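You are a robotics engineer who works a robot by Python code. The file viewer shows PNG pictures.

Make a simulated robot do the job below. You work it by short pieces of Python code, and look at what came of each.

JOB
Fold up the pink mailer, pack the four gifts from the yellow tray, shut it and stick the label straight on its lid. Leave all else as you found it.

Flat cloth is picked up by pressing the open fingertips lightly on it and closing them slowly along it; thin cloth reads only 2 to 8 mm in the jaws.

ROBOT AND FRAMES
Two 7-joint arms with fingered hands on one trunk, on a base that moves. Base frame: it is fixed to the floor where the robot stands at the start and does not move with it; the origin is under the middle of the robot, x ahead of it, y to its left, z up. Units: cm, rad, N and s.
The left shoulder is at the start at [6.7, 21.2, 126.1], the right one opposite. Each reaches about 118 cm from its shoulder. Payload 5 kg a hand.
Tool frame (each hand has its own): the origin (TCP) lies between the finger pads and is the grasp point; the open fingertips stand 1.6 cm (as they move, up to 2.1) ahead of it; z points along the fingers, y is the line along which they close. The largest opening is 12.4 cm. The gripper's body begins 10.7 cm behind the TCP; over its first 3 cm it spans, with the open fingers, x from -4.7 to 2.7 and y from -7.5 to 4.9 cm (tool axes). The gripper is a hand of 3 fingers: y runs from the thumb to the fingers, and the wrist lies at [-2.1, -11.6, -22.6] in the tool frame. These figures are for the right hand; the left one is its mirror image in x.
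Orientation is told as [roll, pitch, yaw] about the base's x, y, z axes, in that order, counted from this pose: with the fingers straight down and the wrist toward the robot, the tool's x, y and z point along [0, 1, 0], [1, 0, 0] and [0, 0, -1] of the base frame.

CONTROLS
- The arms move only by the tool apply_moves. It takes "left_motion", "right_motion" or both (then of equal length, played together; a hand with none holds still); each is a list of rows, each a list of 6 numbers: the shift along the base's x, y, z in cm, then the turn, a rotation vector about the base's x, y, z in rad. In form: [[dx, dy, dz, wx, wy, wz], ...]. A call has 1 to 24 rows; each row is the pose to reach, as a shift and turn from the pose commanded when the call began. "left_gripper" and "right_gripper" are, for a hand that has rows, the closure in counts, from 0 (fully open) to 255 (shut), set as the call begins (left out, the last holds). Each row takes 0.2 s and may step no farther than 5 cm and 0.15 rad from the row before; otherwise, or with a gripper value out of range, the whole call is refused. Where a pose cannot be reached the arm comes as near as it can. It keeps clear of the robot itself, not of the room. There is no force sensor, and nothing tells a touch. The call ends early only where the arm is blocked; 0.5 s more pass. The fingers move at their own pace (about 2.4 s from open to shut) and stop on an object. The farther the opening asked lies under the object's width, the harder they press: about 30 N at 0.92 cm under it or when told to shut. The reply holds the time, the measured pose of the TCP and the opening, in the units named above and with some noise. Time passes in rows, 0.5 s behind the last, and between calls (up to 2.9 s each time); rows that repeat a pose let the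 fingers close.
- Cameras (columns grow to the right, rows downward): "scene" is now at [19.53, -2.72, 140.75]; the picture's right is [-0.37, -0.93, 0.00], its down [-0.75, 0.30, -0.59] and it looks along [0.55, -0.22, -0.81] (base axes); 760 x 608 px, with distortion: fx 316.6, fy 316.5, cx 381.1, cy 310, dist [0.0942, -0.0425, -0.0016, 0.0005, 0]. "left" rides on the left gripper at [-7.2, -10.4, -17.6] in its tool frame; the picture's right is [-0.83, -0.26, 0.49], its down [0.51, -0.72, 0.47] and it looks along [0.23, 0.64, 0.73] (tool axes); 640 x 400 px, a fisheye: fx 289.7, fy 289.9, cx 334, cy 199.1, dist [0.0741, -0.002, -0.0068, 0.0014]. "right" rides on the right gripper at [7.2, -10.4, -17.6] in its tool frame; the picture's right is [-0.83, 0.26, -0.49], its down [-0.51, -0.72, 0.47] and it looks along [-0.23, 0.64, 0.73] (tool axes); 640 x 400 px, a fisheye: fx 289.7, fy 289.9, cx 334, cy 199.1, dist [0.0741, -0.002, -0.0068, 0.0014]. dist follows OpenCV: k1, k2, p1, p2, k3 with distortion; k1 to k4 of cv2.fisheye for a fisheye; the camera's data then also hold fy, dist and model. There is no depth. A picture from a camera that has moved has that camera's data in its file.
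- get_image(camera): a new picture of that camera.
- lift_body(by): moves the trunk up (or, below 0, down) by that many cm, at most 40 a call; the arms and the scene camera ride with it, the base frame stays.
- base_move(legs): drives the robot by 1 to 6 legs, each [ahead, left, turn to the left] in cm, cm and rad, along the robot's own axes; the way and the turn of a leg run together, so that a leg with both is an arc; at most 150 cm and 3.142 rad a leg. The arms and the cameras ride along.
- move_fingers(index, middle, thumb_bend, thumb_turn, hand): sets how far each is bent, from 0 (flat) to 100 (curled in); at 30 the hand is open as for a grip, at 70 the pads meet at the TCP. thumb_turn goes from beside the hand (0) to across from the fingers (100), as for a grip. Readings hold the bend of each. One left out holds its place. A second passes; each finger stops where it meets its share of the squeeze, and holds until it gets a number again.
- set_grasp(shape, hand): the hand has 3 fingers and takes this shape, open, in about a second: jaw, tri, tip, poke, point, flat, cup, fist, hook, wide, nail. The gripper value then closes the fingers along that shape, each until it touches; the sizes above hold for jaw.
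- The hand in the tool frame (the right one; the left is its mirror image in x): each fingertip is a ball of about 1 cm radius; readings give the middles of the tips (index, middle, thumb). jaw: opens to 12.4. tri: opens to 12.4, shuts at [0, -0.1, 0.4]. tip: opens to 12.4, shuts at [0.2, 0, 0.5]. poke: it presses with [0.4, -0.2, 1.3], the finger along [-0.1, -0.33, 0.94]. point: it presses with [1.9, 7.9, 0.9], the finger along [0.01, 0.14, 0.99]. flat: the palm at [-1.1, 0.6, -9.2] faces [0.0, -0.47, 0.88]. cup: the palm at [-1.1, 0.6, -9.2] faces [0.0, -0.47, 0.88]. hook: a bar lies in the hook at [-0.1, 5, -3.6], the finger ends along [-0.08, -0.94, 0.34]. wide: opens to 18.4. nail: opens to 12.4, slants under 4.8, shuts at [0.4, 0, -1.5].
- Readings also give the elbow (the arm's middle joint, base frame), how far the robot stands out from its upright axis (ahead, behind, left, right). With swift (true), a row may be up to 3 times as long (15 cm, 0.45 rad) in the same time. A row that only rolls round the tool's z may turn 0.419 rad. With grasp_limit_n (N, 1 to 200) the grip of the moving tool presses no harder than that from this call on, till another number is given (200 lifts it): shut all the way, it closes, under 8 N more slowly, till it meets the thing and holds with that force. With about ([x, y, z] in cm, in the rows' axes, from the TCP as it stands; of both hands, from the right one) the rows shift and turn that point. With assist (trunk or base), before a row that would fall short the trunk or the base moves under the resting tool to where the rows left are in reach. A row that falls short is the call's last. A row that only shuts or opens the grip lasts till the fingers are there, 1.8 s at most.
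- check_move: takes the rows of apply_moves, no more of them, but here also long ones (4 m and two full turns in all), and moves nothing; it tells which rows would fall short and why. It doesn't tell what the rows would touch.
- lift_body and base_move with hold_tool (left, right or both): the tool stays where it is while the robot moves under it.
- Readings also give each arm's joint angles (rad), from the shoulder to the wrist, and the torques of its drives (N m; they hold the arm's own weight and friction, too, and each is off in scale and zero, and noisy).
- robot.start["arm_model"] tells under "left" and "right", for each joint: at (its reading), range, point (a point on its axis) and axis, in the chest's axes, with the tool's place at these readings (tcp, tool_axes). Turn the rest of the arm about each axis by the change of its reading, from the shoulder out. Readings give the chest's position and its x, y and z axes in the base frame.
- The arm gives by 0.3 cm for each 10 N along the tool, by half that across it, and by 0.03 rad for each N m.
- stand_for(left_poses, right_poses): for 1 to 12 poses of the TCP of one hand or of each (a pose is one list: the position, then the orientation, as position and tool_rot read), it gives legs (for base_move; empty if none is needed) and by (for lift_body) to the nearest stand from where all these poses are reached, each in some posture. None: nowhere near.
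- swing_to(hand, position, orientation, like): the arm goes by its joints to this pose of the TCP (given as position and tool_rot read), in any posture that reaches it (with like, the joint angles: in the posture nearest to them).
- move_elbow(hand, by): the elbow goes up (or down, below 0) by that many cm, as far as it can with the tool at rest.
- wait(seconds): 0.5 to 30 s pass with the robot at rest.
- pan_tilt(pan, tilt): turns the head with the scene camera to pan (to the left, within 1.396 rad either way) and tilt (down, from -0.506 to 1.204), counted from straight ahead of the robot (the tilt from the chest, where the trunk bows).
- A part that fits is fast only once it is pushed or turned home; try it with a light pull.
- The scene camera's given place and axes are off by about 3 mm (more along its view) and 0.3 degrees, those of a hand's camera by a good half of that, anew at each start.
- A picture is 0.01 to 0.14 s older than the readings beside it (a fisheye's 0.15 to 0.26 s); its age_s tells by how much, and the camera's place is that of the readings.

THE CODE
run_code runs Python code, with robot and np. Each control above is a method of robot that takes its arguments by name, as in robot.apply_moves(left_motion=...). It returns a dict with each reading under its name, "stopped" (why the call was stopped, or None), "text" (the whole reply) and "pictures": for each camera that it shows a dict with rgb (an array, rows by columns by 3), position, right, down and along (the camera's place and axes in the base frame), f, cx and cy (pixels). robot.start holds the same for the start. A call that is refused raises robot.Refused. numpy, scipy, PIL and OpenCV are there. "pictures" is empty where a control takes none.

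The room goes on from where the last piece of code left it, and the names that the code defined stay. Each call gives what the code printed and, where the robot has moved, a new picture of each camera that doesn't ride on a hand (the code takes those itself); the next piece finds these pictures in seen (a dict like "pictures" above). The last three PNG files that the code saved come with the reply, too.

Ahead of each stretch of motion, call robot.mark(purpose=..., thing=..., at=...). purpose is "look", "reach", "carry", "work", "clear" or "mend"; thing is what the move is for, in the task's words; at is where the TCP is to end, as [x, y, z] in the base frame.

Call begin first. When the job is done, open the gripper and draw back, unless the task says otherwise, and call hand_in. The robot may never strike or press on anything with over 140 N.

Request:
begin()

```text
The code runs in /workdir/runs/start0.
time: 0.0
left_position: [75.94, 6.0, 100.15]
left_tool_rot: [0.0, 0.001, 0.0]
left_gripper_width: 12.39
left_shape: jaw
left_bend: [30.0, 30.0, 30.0, 97.0]
left_fingertips: [[-0.9, 7.17, 0.38], [1.58, 7.06, 0.47], [-0.06, -7.28, 0.2]]
left_joint angles: [1.133, 0.161, -0.426, 1.904, 0.173, -1.874, 0.476]
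left_joint torques: [41.49, -1.73, 8.21, 7.99, -0.09, 1.09, 0.16]
left_elbow: [39.29, 27.19, 91.38]
right_position: [64.37, -48.82, 97.72]
right_tool_rot: [0.0, 0.0, -0.002]
right_gripper_width: 12.38
right_shape: jaw
right_bend: [30.0, 30.0, 30.0, 97.0]
right_fingertips: [[0.9, 7.06, 0.35], [-1.66, 7.19, 0.44], [0.01, -7.15, 0.27]]
right_joint angles: [0.709, 1.422, -0.3, 2.016, 1.098, -1.042, 0.569]
right_joint torques: [26.96, 27.5, 14.44, 1.29, -0.55, 0.93, -0.14]
right_elbow: [12.15, -68.33, 118.75]
trunk travel left (down, up): [-45.4, 11.0]
robot x, y, heading: [-0.47, -0.14, 0.001]
stands out: [85.5, 26.0, 35.1, 76.8]
chest position: [4.77, 0.03, 126.88]
chest axes: [[0.9041, 0.0, -0.4274], [0.0, 1.0, 0.0], [0.4274, 0.0, 0.9041]]
head pan, tilt: [-0.379, 0.935]
at 0 s; pictures: scene
```

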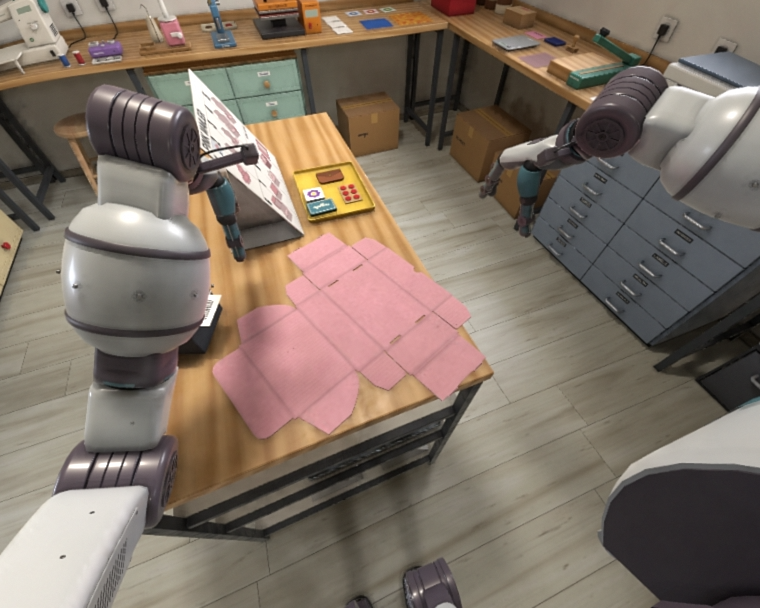

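```python
import numpy as np, cv2, json
from PIL import Image
print(robot.start.keys())
print(robot.start['text'])
print(robot.start['arm_model'])
for c in ['scene','left','right']:
    r=robot.get_image(camera=c)
    p=r['pictures'][c]
    print(c,{k:v for k,v in p.items() if k!='rgb'})
    Image.fromarray(p['rgb']).resize((p['rgb'].shape[1]*2,p['rgb'].shape[0]*2),Image.LANCZOS).save(f'{c}0.png')
print([m for m in dir(robot) if not m.startswith('_')])
```

```text
dict_keys(['stopped', 'text', 'time', 'left_position', 'left_tool_rot', 'left_gripper_width', 'left_shape', 'left_bend', 'left_fingertips', 'left_joint angles', 'left_joint torques', 'left_elbow', 'right_position', 'right_tool_rot', 'right_gripper_width', 'right_shape', 'right_bend', 'right_fingertips', 'right_joint angles', 'right_joint torques', 'right_elbow', 'trunk travel left (down, up)', 'robot x, y, heading', 'stands out', 'chest position', 'chest axes', 'head pan, tilt', 'pictures', 'arm_model'])
time: 0.0
left_position: [75.94, 6.0, 100.15]
left_tool_rot: [0.0, 0.001, 0.0]
left_gripper_width: 12.39
left_shape: jaw
left_bend: [30.0, 30.0, 30.0, 97.0]
left_fingertips: [[-0.9, 7.17, 0.38], [1.58, 7.06, 0.47], [-0.06, -7.28, 0.2]]
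left_joint angles: [1.133, 0.161, -0.426, 1.904, 0.173, -1.874, 0.476]
left_joint torques: [41.49, -1.73, 8.21, 7.99, -0.09, 1.09, 0.16]
left_elbow: [39.29, 27.19, 91.38]
right_position: [64.37, -48.82, 97.72]
right_tool_rot: [0.0, 0.0, -0.002]
right_gripper_width: 12.38
right_shape: jaw
right_bend: [30.0, 30.0, 30.0, 97.0]
right_fingertips: [[0.9, 7.06, 0.35], [-1.66, 7.19, 0.44], [0.01, -7.15, 0.27]]
right_joint angles: [0.709, 1.422, -0.3, 2.016, 1.098, -1.042, 0.569]
right_joint torques: [26.96, 27.5, 14.44, 1.29, -0.55, 0.93, -0.14]
right_elbow: [12.15, -68.33, 118.75]
trunk travel left (down, up): [-45.4, 11.0]
robot x, y, heading: [-0.47, -0.14, 0.001]
stands out: [85.5, 26.0, 35.1, 76.8]
chest position: [4.77, 0.03, 126.88]
chest axes: [[0.9041, 0.0, -0.4274], [0.0, 1.0, 0.0], [0.4274, 0.0, 0.9041]]
head pan, tilt: [-0.379, 0.935]
{'left': {'at': [1.13237, 0.16005, -0.42621, 1.90415, 0.17244, -1.87483, 0.47682], 'range': [[-1.15192, 2.96706], [-0.40143, 2.56563], [-2.56563, 2.56563], [0.03491, 2.51327], [-2.86234, 2.86234], [-2.00713, 2.00713], [-3.00197, 3.00197]], 'point': [[2.0, 12.79, 0.0], [2.0, 21.17, 0.0], [14.83, 23.46, -6.01], [46.36, 27.33, -17.19], [51.75, 21.21, -5.1], [55.62, 8.06, 21.62], [60.49, 8.06, 19.06]], 'axis': [[0.0, -1.0, 0.0], [0.4245, 0.0, 0.9054], [-0.8939, -0.1594, 0.4191], [-0.0441, -0.8989, -0.436], [-0.1291, 0.4378, -0.8897], [-0.2133, -0.8885, -0.4063], [-0.8853, -0.0001, 0.465]], 'slides': [False, False, False, False, False, False, False], 'tcp': [75.73, 5.93, 6.17], 'tool_axes': [[-0.0001, 1.0, -0.0001], [0.9041, 0.0001, 0.4272], [0.4272, 0.0, -0.9041]]}, 'right': {'at': [0.70843, 1.42192, -0.29932, 2.01551, 1.09746, -1.04161, 0.56863], 'range': [[-1.15192, 2.96706], [-0.40143, 2.56563], [-2.56563, 2.56563], [0.03491, 2.51327], [-2.86234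, 2.86234], [-2.00713, 2.00713], [-3.00197, 3.00197]], 'point': [[2.0, -12.8, 0.0], [2.0, -21.17, 0.0], [3.38, -35.37, -1.62], [9.91, -68.33, -3.96], [22.72, -64.89, 2.09], [46.29, -50.93, 14.39], [51.16, -50.93, 11.84]], 'axis': [[0.0, -1.0, 0.0], [-0.7594, 0.0, -0.6506], [0.0966, -0.9889, -0.1127], [-0.3908, -0.1418, 0.9095], [0.7848, 0.465, 0.4097], [0.25, -0.8425, 0.4772], [0.8857, -0.0002, -0.4643]], 'slides': [False, False, False, False, False, False, False], 'tcp': [66.41, -48.8, -1.04], 'tool_axes': [[0.0, 1.0, -0.0003], [0.9038, 0.0001, 0.4279], [0.4279, -0.0003, -0.9038]]}}
scene {'position': array([ 19.53,  -2.72, 140.75]), 'right': array([-0.3702, -0.929 ,  0.    ]), 'down': array([-0.748 ,  0.2981, -0.593 ]), 'along': array([ 0.5509, -0.2195, -0.8052]), 'f': 316.6, 'cx': 381.1, 'cy': 310.0, 'fy': 316.5, 'dist': array([ 0.0942, -0.0425, -0.0016,  0.0005,  0.    ]), 'model': 'radial', 'age_s': 0.024}
left {'position': array([ 65.69,  -1.43, 117.8 ]), 'right': array([-0.2607, -0.8293, -0.4942]), 'down': array([-0.7227,  0.5071, -0.4697]), 'along': array([ 0.6401,  0.2347, -0.7315]), 'f': 289.7, 'cx': 334.0, 'cy': 199.1, 'fy': 289.9, 'dist': array([ 0.0741, -0.002 , -0.0068,  0.0014]), 'model': 'fisheye', 'age_s': 0.248}
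right {'position': array([ 54.11, -41.61, 115.29]), 'right': array([ 0.2608, -0.8302,  0.4926]), 'down': array([-0.7215, -0.5066, -0.4719]), 'along': array([ 0.6414, -0.2323, -0.7312]), 'f': 289.7, 'cx': 334.0, 'cy': 199.1, 'fy': 289.9, 'dist': array([ 0.0741, -0.002 , -0.0068,  0.0014]), 'model': 'fisheye', 'age_s': 0.232}
['Refused', 'start']
at 0 s; pictures: scene0.png, left0.png, right0.png
```

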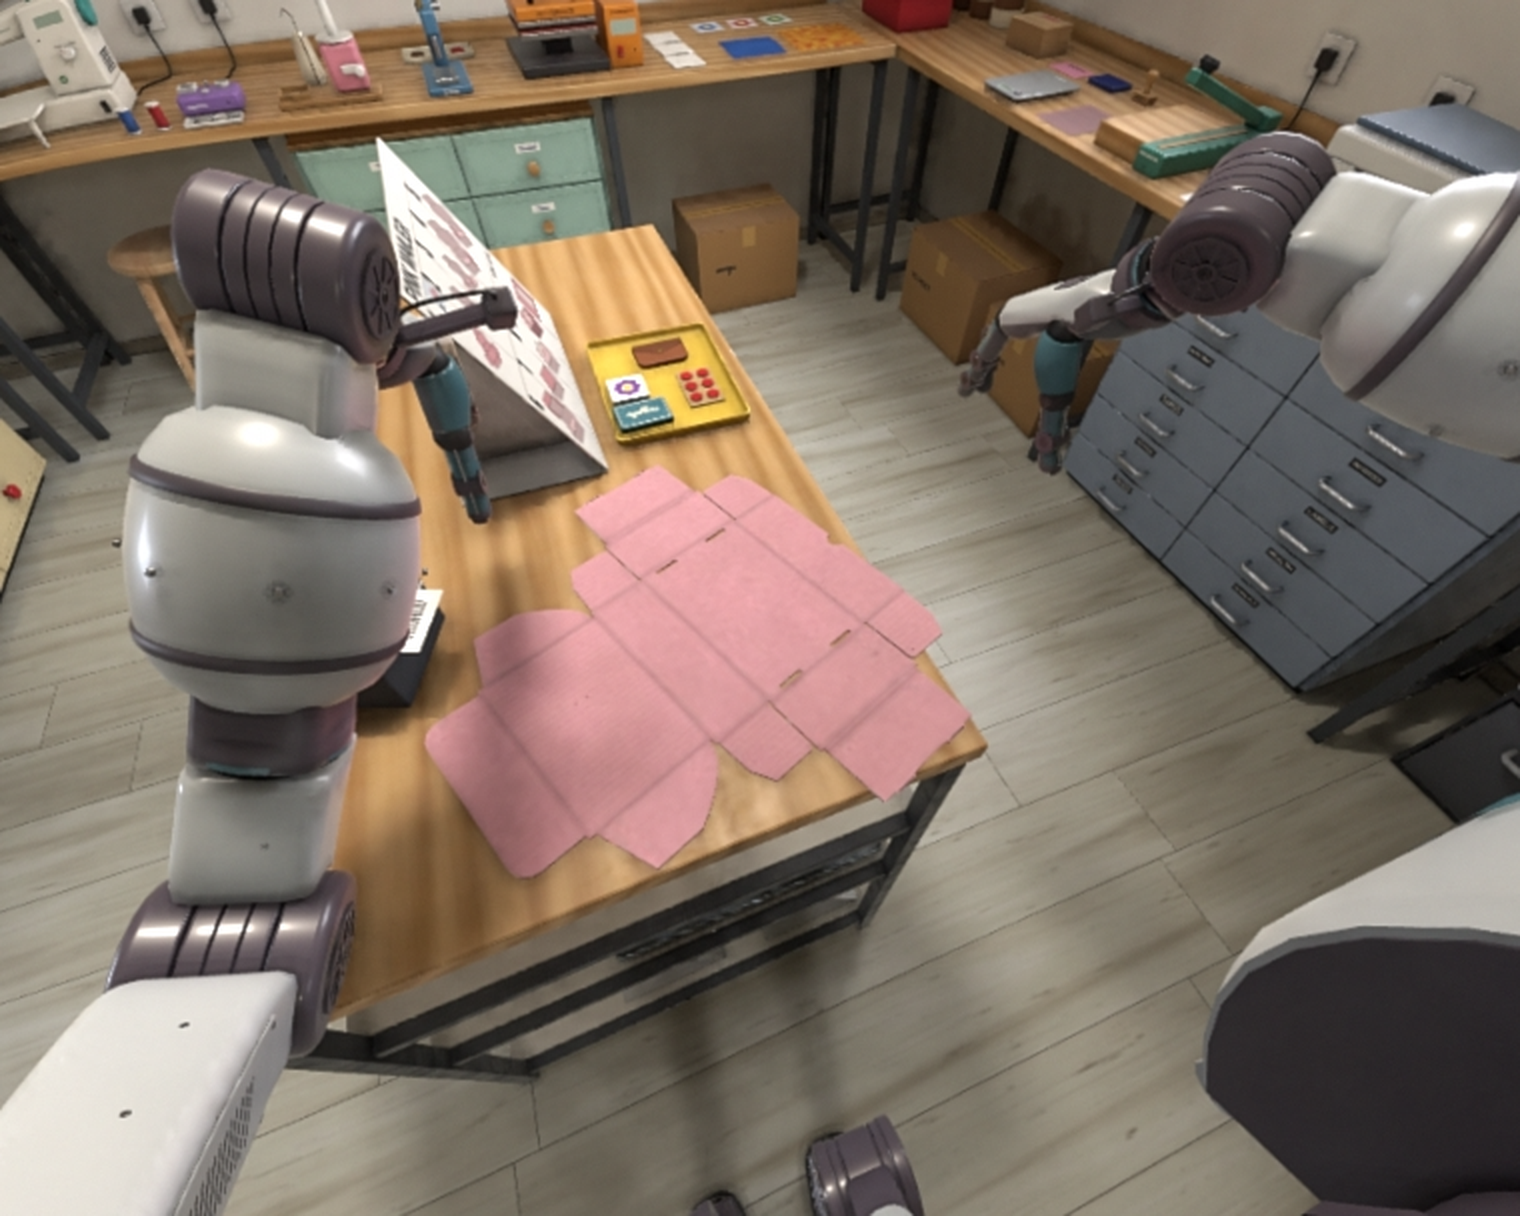

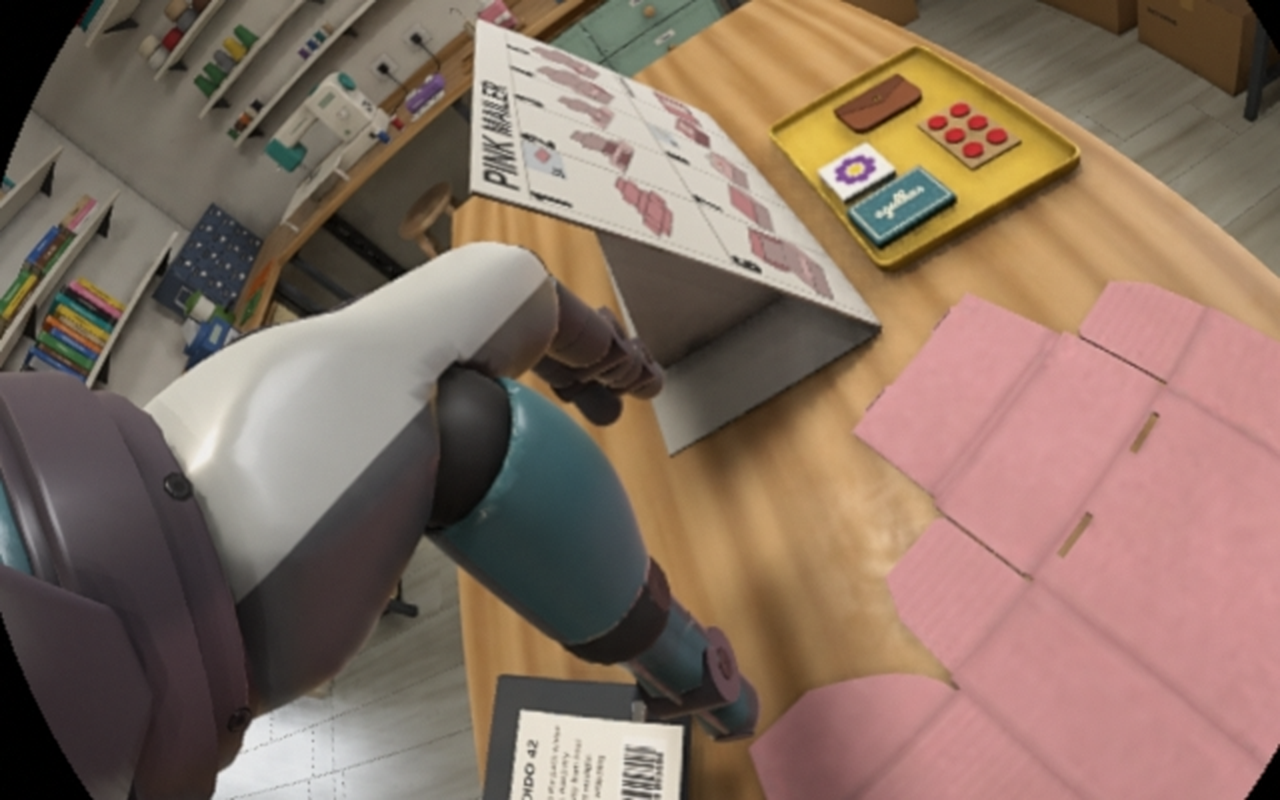

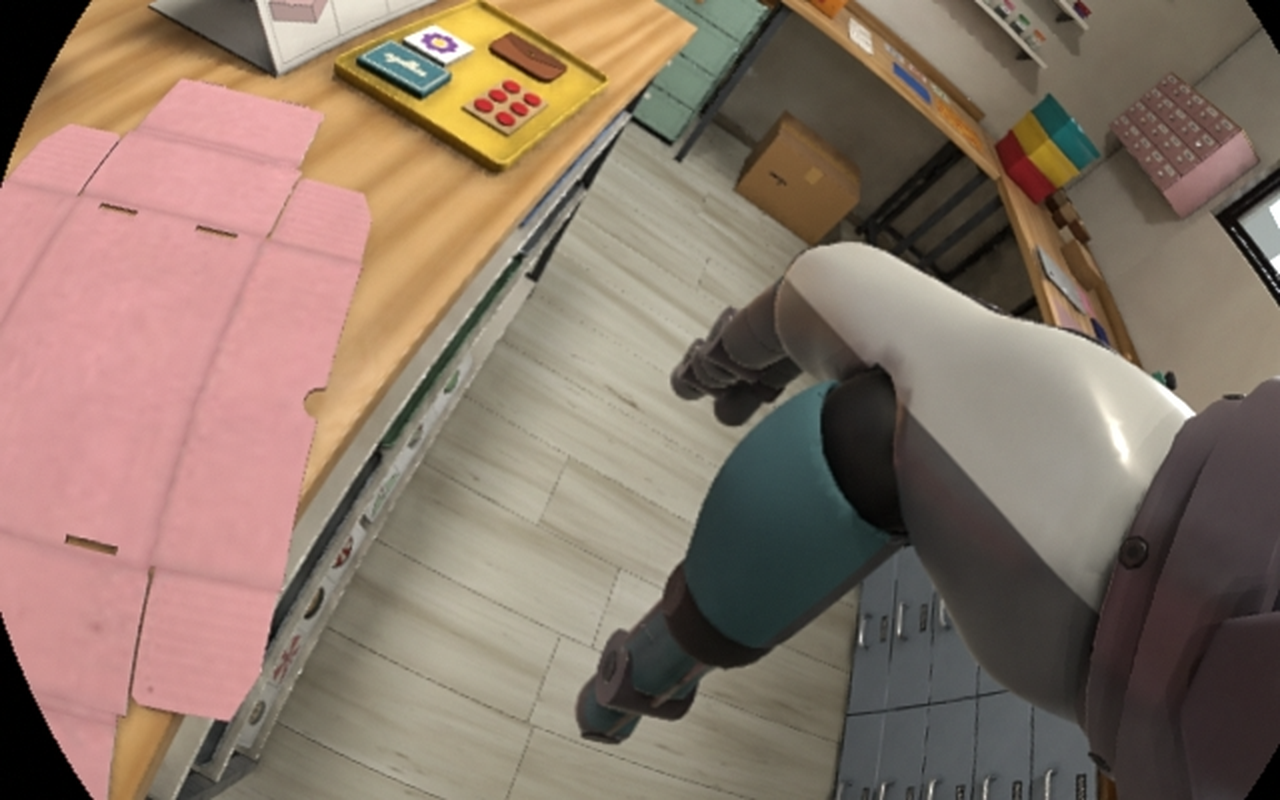

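```python
open('lib.py','w').write('''
import numpy as np, cv2
from PIL import Image, ImageDraw
from scipy.spatial.transform import Rotation as Rot
def K(p): return np.array([[p['f'],0,p['cx']],[0,p['fy'],p['cy']],[0,0,1.]])
def Rc(p): return np.array([p['right'],p['down'],p['along']],float)
def proj(p,P):
    P=np.asarray(P,float); sh=P.shape[:-1]; P=P.reshape(-1,3)
    c=(P-p['position'])@Rc(p).T
    d=p['dist']
    if p['model']=='fisheye':
        r=np.hypot(c[:,0],c[:,1]); th=np.arctan2(r,c[:,2])
        td=th*(1+d[0]*th**2+d[1]*th**4+d[2]*th**6+d[3]*th**8)
        x=c[:,0]/np.maximum(r,1e-9)*td; y=c[:,1]/np.maximum(r,1e-9)*td
    else:
        z=np.maximum(c[:,2],1e-6)
        a=c[:,0]/z; b=c[:,1]/z; r2=a*a+b*b
        k=1+d[0]*r2+d[1]*r2**2+d[4]*r2**3
        x=a*k+2*d[2]*a*b+d[3]*(r2+2*a*a); y=b*k+d[2]*(r2+2*b*b)+2*d[3]*a*b
        bad=(r2>2.9)|(c[:,2]<=0); x[bad]=1e3; y[bad]=1e3
    return np.stack([x*p['f']+p['cx'],y*p['fy']+p['cy']],-1).reshape(sh+(2,))
def ray(p,uv):
    x=(uv[0]-p['cx'])/p['f']; y=(uv[1]-p['cy'])/p['fy']; d=p['dist']
    if p['model']=='fisheye':
        td=np.hypot(x,y); th=td
        for i in range(30):
            th=td/(1+d[0]*th**2+d[1]*th**4+d[2]*th**6+d[3]*th**8)
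        v=np.array([x/max(td,1e-9)*np.sin(th),y/max(td,1e-9)*np.sin(th),np.cos(th)])
    else:
        a,b=x,y
        for i in range(50):
            r2=a*a+b*b; k=1+d[0]*r2+d[1]*r2**2+d[4]*r2**3
            a,b=(x-(2*d[2]*a*b+d[3]*(r2+2*a*a)))/k,(y-(d[2]*(r2+2*b*b)+2*d[3]*a*b))/k
        v=np.array([a,b,1.]); v/=np.linalg.norm(v)
    w=Rc(p).T@v
    return w/np.linalg.norm(w)
def onz(p,uv,z):
    v=ray(p,uv); return p['position']+v*(z-p['position'][2])/v[2]
def onplane(p,uv,P0,n):
    v=ray(p,uv); n=np.asarray(n,float); return p['position']+v*((np.asarray(P0)-p['position'])@n)/(v@n)
def tri(*obs):
    A=np.zeros((3,3)); b=np.zeros(3)
    for p,uv in obs:
        v=ray(p,uv); M=np.eye(3)-np.outer(v,v); A+=M; b+=M@p['position']
    X=np.linalg.solve(A,b)
    return X,[float(np.linalg.norm(proj(p,X)-np.array(uv))) for p,uv in obs]
def rect(p,O,U,V,w,h,s=10):
    """image of plane O+u*U+v*V, u to the right, v down, s px per cm"""
    uu,vv=np.meshgrid(np.arange(int(w*s))/s,np.arange(int(h*s))/s)
    P=np.asarray(O,float)+uu[...,None]*np.asarray(U,float)+vv[...,None]*np.asarray(V,float)
    m=proj(p,P).astype(np.float32)
    return cv2.remap(p['rgb'],m[...,0],m[...,1],cv2.INTER_CUBIC)
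def crop(p,x0,y0,x1,y1,s=4,grid=0,pts=None,lines=None):
    im=Image.fromarray(p['rgb']).crop((x0,y0,x1,y1)).resize((int((x1-x0)*s),int((y1-y0)*s)),Image.BICUBIC)
    d=ImageDraw.Draw(im)
    f=lambda u:((u[0]+.5-x0)*s,(u[1]+.5-y0)*s)
    if grid:
        for x in range((x0//grid+1)*grid,x1,grid):
            d.line([((x+.5-x0)*s,0),((x+.5-x0)*s,8)],fill=(255,255,0)); d.text(((x+.5-x0)*s+2,8),str(x),fill=(255,255,0))
        for y in range((y0//grid+1)*grid,y1,grid):
            d.line([(0,(y+.5-y0)*s),(8,(y+.5-y0)*s)],fill=(255,255,0)); d.text((10,(y+.5-y0)*s-4),str(y),fill=(255,255,0))
        for x in range((x0//grid+1)*grid,x1,grid):
            for y in range((y0//grid+1)*grid,y1,grid):
                a,b=f((x,y)); d.ellipse([a-1,b-1,a+1,b+1],fill=(0,255,255))
    if pts is not None:
        for P in pts:
            a,b=f(proj(p,P)); d.ellipse([a-3,b-3,a+3,b+3],outline=(0,255,0))
    if lines is not None:
        for L in lines:
            L=np.asarray(L,float)
            for i in range(len(L)-1):
                Q=proj(p,np.linspace(L[i],L[i+1],12))
                if np.abs(Q).max()<5000: d.line([f(q) for q in Q],fill=(0,255,0),width=1)
    return im
''')
exec(open('lib.py').read())
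def pic(c): return robot.get_image(camera=c)['pictures'][c]
S0,L0,R0=pic('scene'),pic('left'),pic('right')
h=lambda a,b:(a/2-.25,b/2-.25)
pts={
'farInnerL':[(S0,h(576,511)),(L0,h(853,432)),(R0,h(181,79))],
'farInnerR':[(S0,h(657,464)),(L0,h(968,294)),(R0,h(324,113))],
'slot1':[(S0,h(667,567)),(L0,h(1075,535)),(R0,h(118,209))],
'slot2':[(S0,h(715,535)),(L0,h(1145,432)),(R0,h(216,232))],
'slot3':[(S0,h(840,637)),(R0,h(91,545))],
'cornerFB':[(S0,h(641,580)),(L0,h(1030,578)),(R0,h(80,194))],
'cornerFF':[(S0,h(735,519)),(L0,h(1166,382)),(R0,h(271,237))],
'cornerNF':[(S0,h(866,623)),(R0,h(151,568))],
'board':[(S0,h(608,470)),(L0,h(881,328)),(R0,h(277,75))],
'tablefar':[(S0,h(653,225)),(R0,h(697,28))],
}
for k,v in pts.items():
    X,e=tri(*v); print(k,X.round(2),np.round(e,2))
```

```text
farInnerL [85.45 -2.15 81.97] [2.16 3.47 0.46]
farInnerR [ 90.54 -14.69  81.94] [1.5  2.26 0.74]
slot1 [ 72.04 -10.49  81.74] [1.83 2.82 1.14]
slot2 [ 74.92 -17.79  81.78] [1.52 2.21 1.19]
slot3 [ 54.4  -25.92  82.06] [0.45 0.97]
cornerFB [71.23 -6.93 81.74] [2.06 3.19 1.15]
cornerFF [ 76.84 -21.19  81.76] [1.71 2.02 2.02]
cornerNF [ 55.21 -29.5   82.01] [0.98 2.16]
board [91.78 -7.93 82.02] [2.1  3.12 0.67]
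tablefar [156.8  -34.13  83.25] [0.16 0.16]
at 0 s; pictures: none, as the robot has not moved
```

```python
def topview(p,x0,x1,y0,y1,z,s=10,grid=5):
    # up = +x, left = +y
    im=Image.fromarray(rect(p,[x1,y1,z],[0,-1,0],[-1,0,0],y1-y0,x1-x0,s))
    d=ImageDraw.Draw(im)
    if grid:
        for x in range(int(np.ceil(x0/grid)*grid),int(x1)+1,grid):
            d.text((2,(x1-x)*s-5),str(x),fill=(0,0,255))
            for y in range(int(np.ceil(y0/grid)*grid),int(y1)+1,grid):
                a,b=(y1-y)*s,(x1-x)*s
                d.line([(a-3,b),(a+3,b)],fill=(0,0,255)); d.line([(a,b-3),(a,b+3)],fill=(0,0,255))
        for y in range(int(np.ceil(y0/grid)*grid),int(y1)+1,grid):
            d.text(((y1-y)*s-8,2),str(y),fill=(0,0,255))
    return im
topview(S0,30,130,-45,40,81.9,14).save('a.png')
topview(L0,60,130,-45,40,81.9,14).save('b.png')
# board
A=tri((S0,h(608,470)),(L0,h(881,328)),(R0,h(277,75)))[0]
B=tri((S0,h(378,138)),(L0,h(477,19)))
print(A,B)
crop(L0,220,0,460,180,6,20).save('c.png')
```

```text
[91.77907863 -7.92955735 82.01830951] (array([128.95624898,   6.28045217, 109.07482452]), [1.9294891019729707, 2.4577923662527836])
at 0 s; pictures: a.png, b.png, c.png
```

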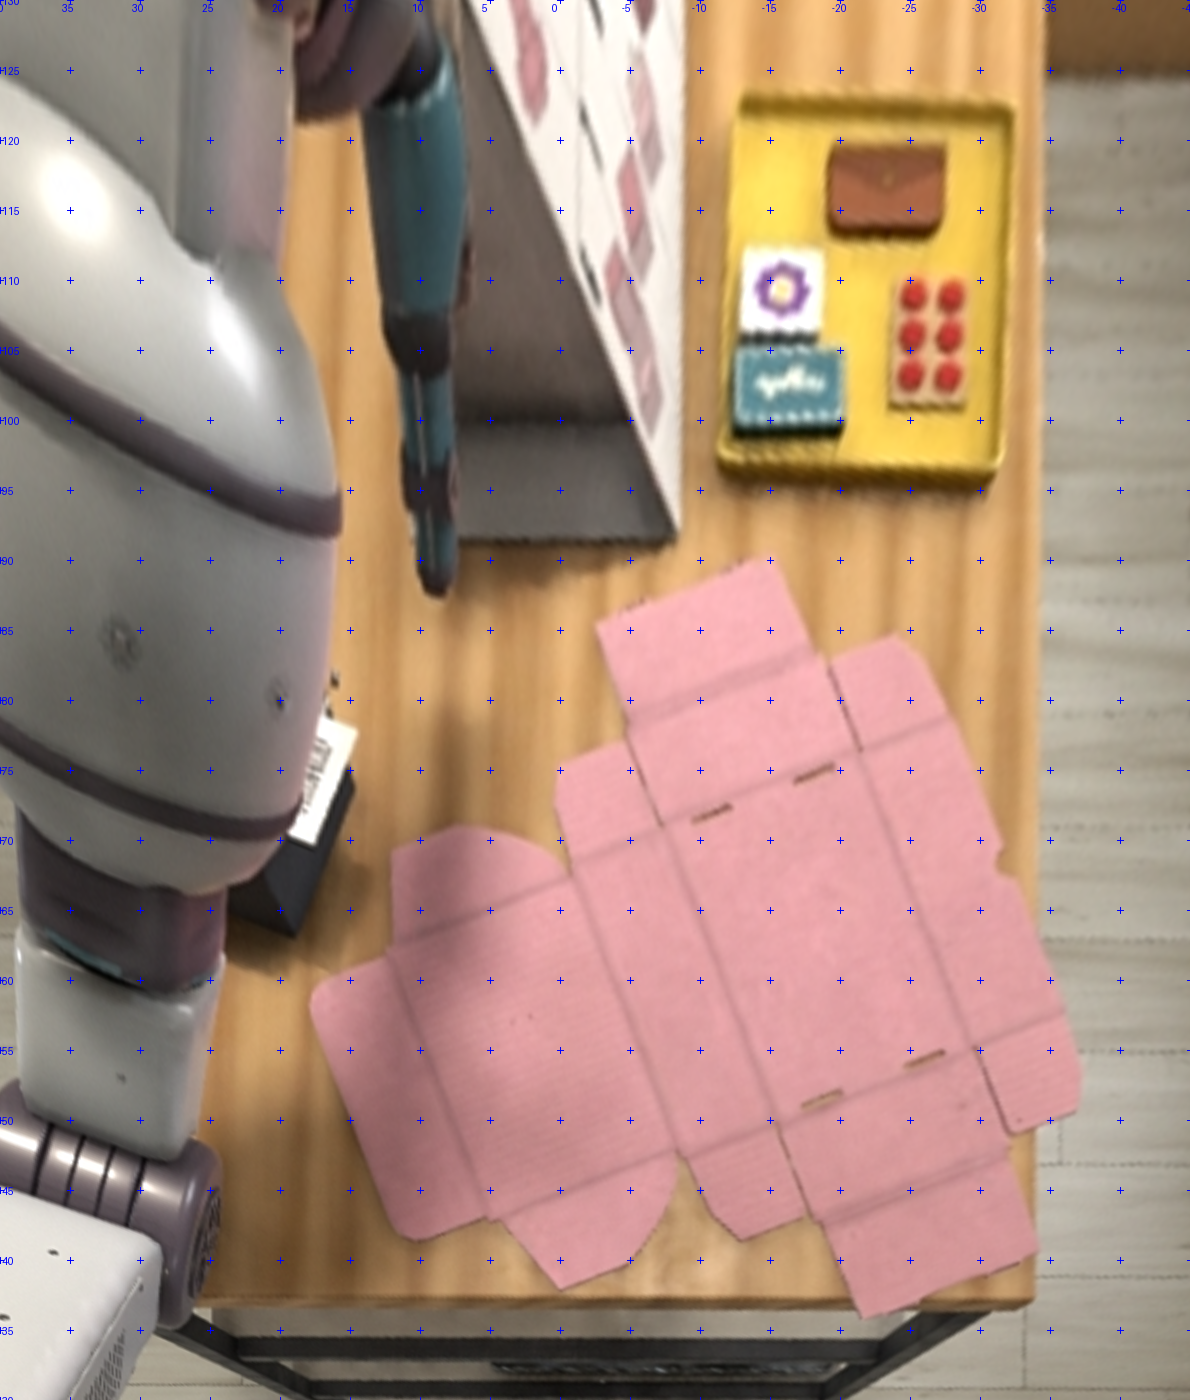

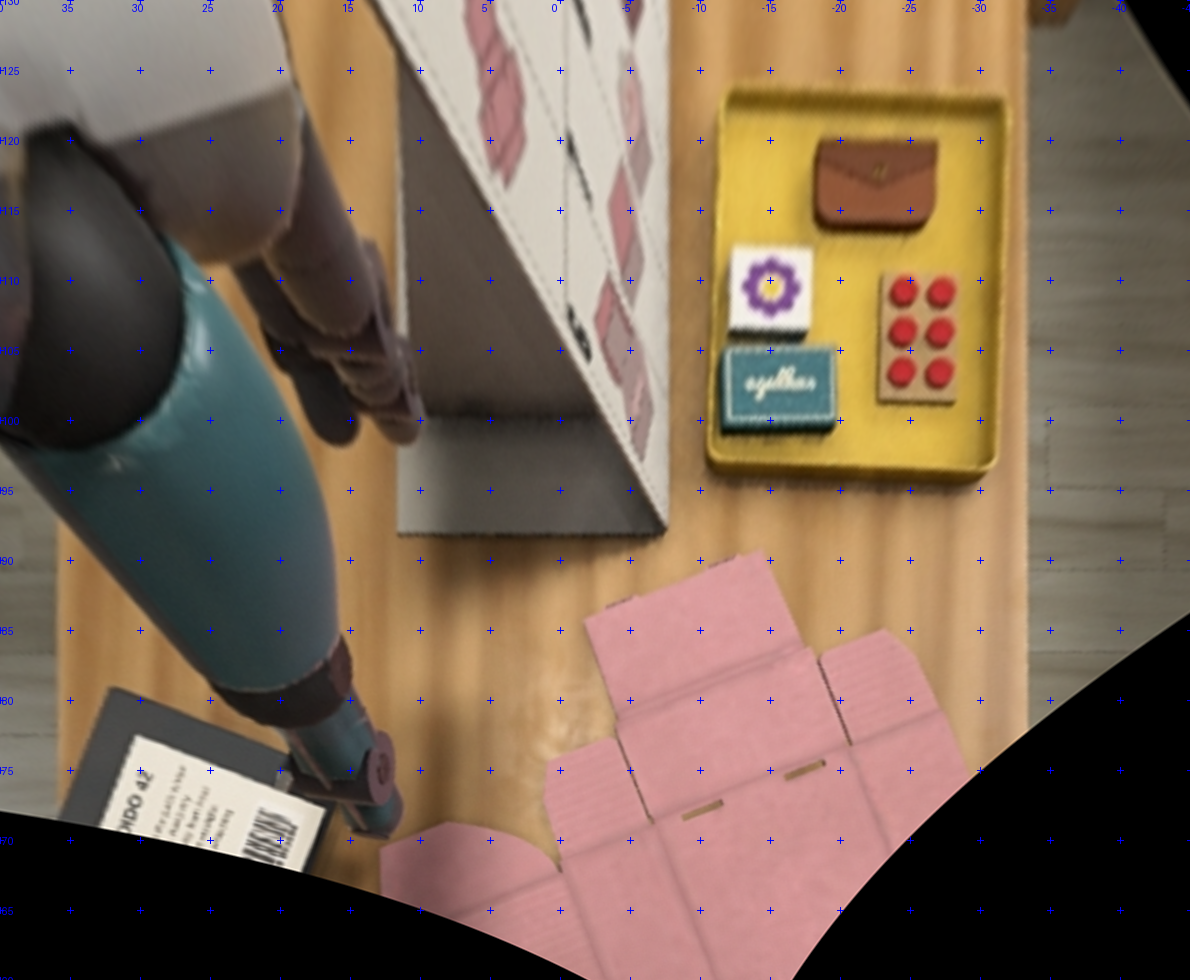

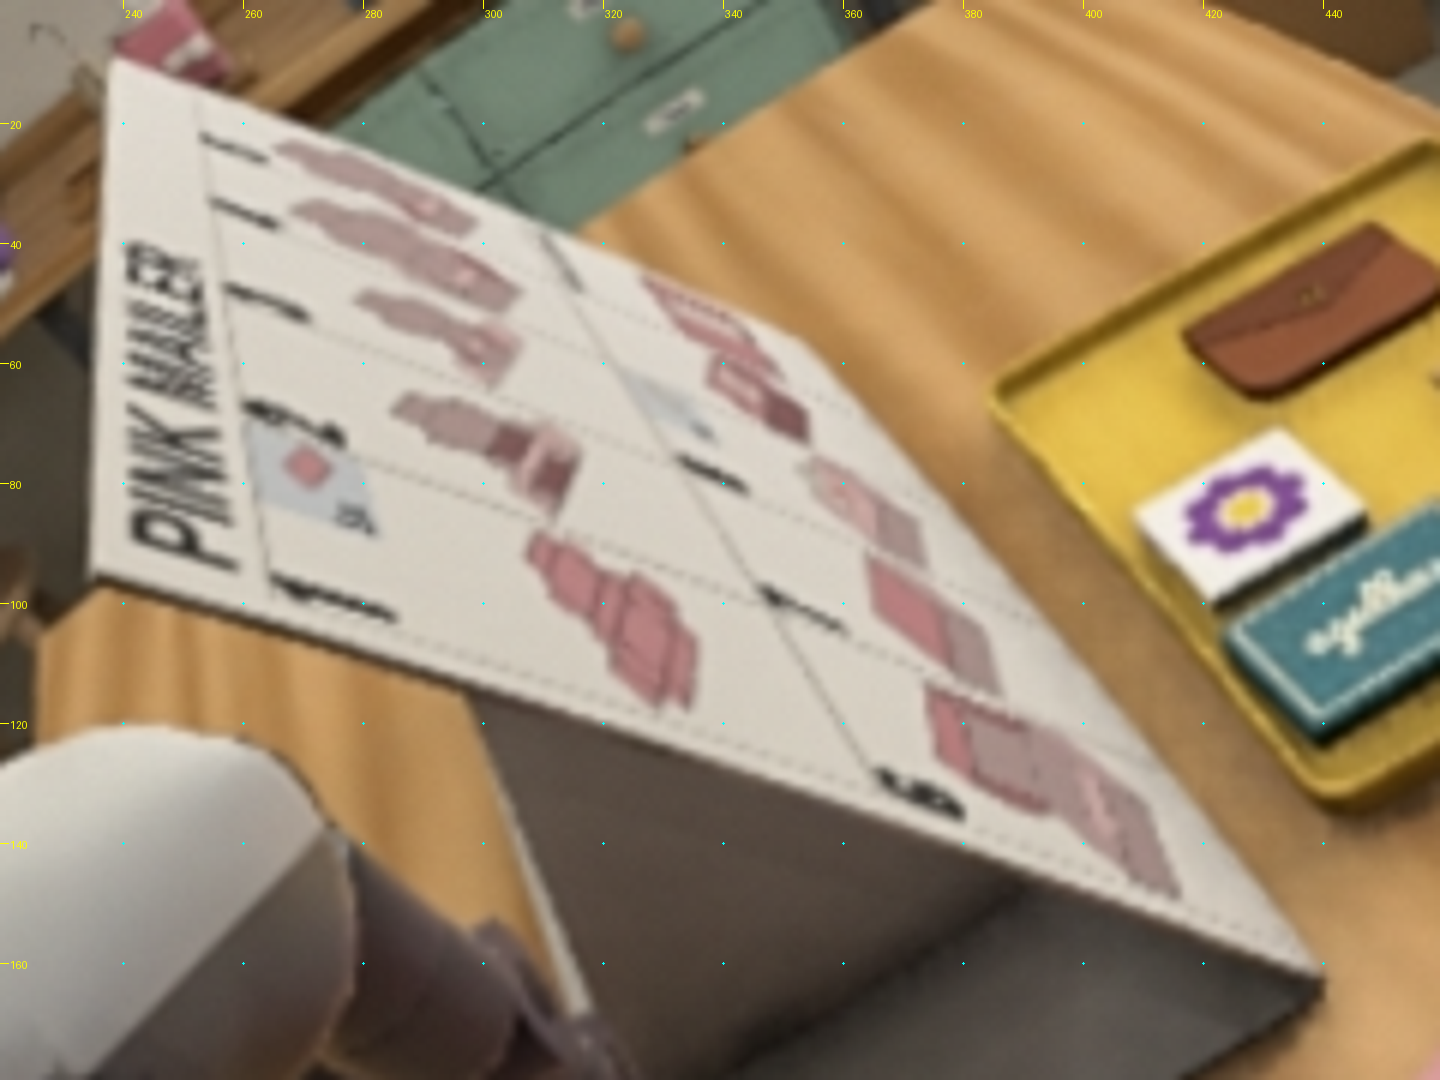

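```python
Ls=[pic('left') for i in range(8)]
La=dict(Ls[0]); La['rgb']=np.mean([l['rgb'] for l in Ls],0).astype(np.uint8)
top=onplane(La,(235.3,95),[92,0,0],[1,0,0]); bot=onplane(La,(440,163.5),[92,0,0],[1,0,0])
print(top,bot)
V=(bot-top); Lb=np.linalg.norm(V); V/=Lb
Image.fromarray(rect(La,top-np.array([1,0,0])-V,[1,0,0],V,46,Lb+2,30)).save('a.png')
print(Lb)
```

```text
[ 92.           7.45936508 108.14947844] [92.         -7.48816406 82.08127658]
30.049621883801375
at 0 s; pictures: a.png
```

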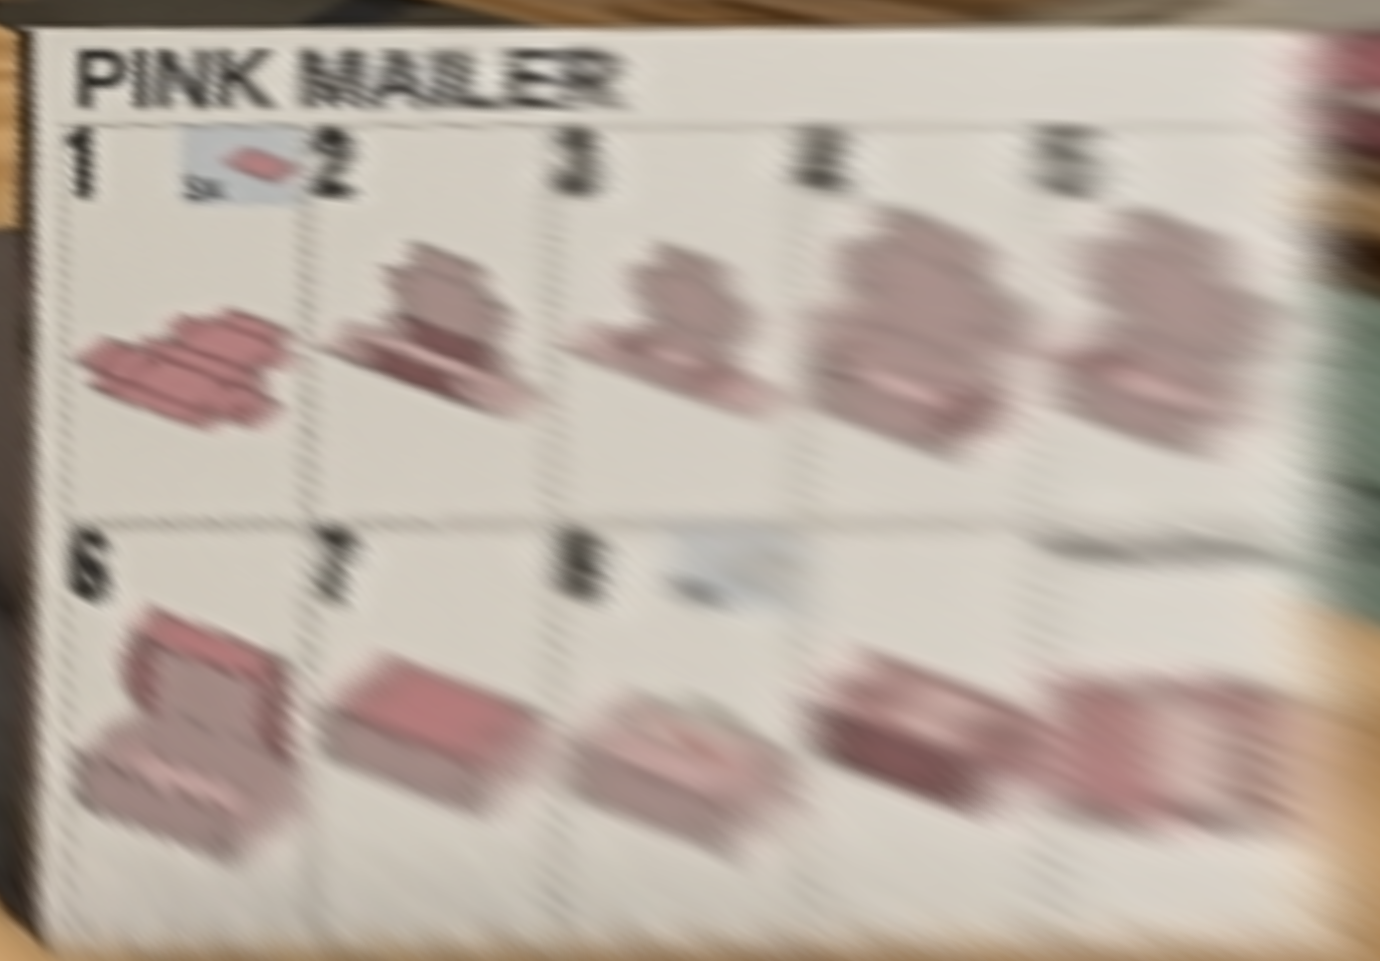

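```python
topview(S0,-40,260,-240,60,0,4,20).save('a.png')
def avg(c,n=6):
    Ls=[pic(c) for i in range(n)]
    La=dict(Ls[0]); La['rgb']=np.mean([l['rgb'] for l in Ls],0).round().astype(np.uint8)
    La['position']=np.mean([l['position'] for l in Ls],0)
    for k in ['right','down','along']: La[k]=np.mean([l[k] for l in Ls],0)
    return La
Ra=avg('right'); Sa=avg('scene')
crop(Ra,0,0,240,200,6,20).save('b.png')
crop(Ra,0,200,240,400,6,20).save('c.png')
```

```text
at 0 s; pictures: a.png, b.png, c.png
```

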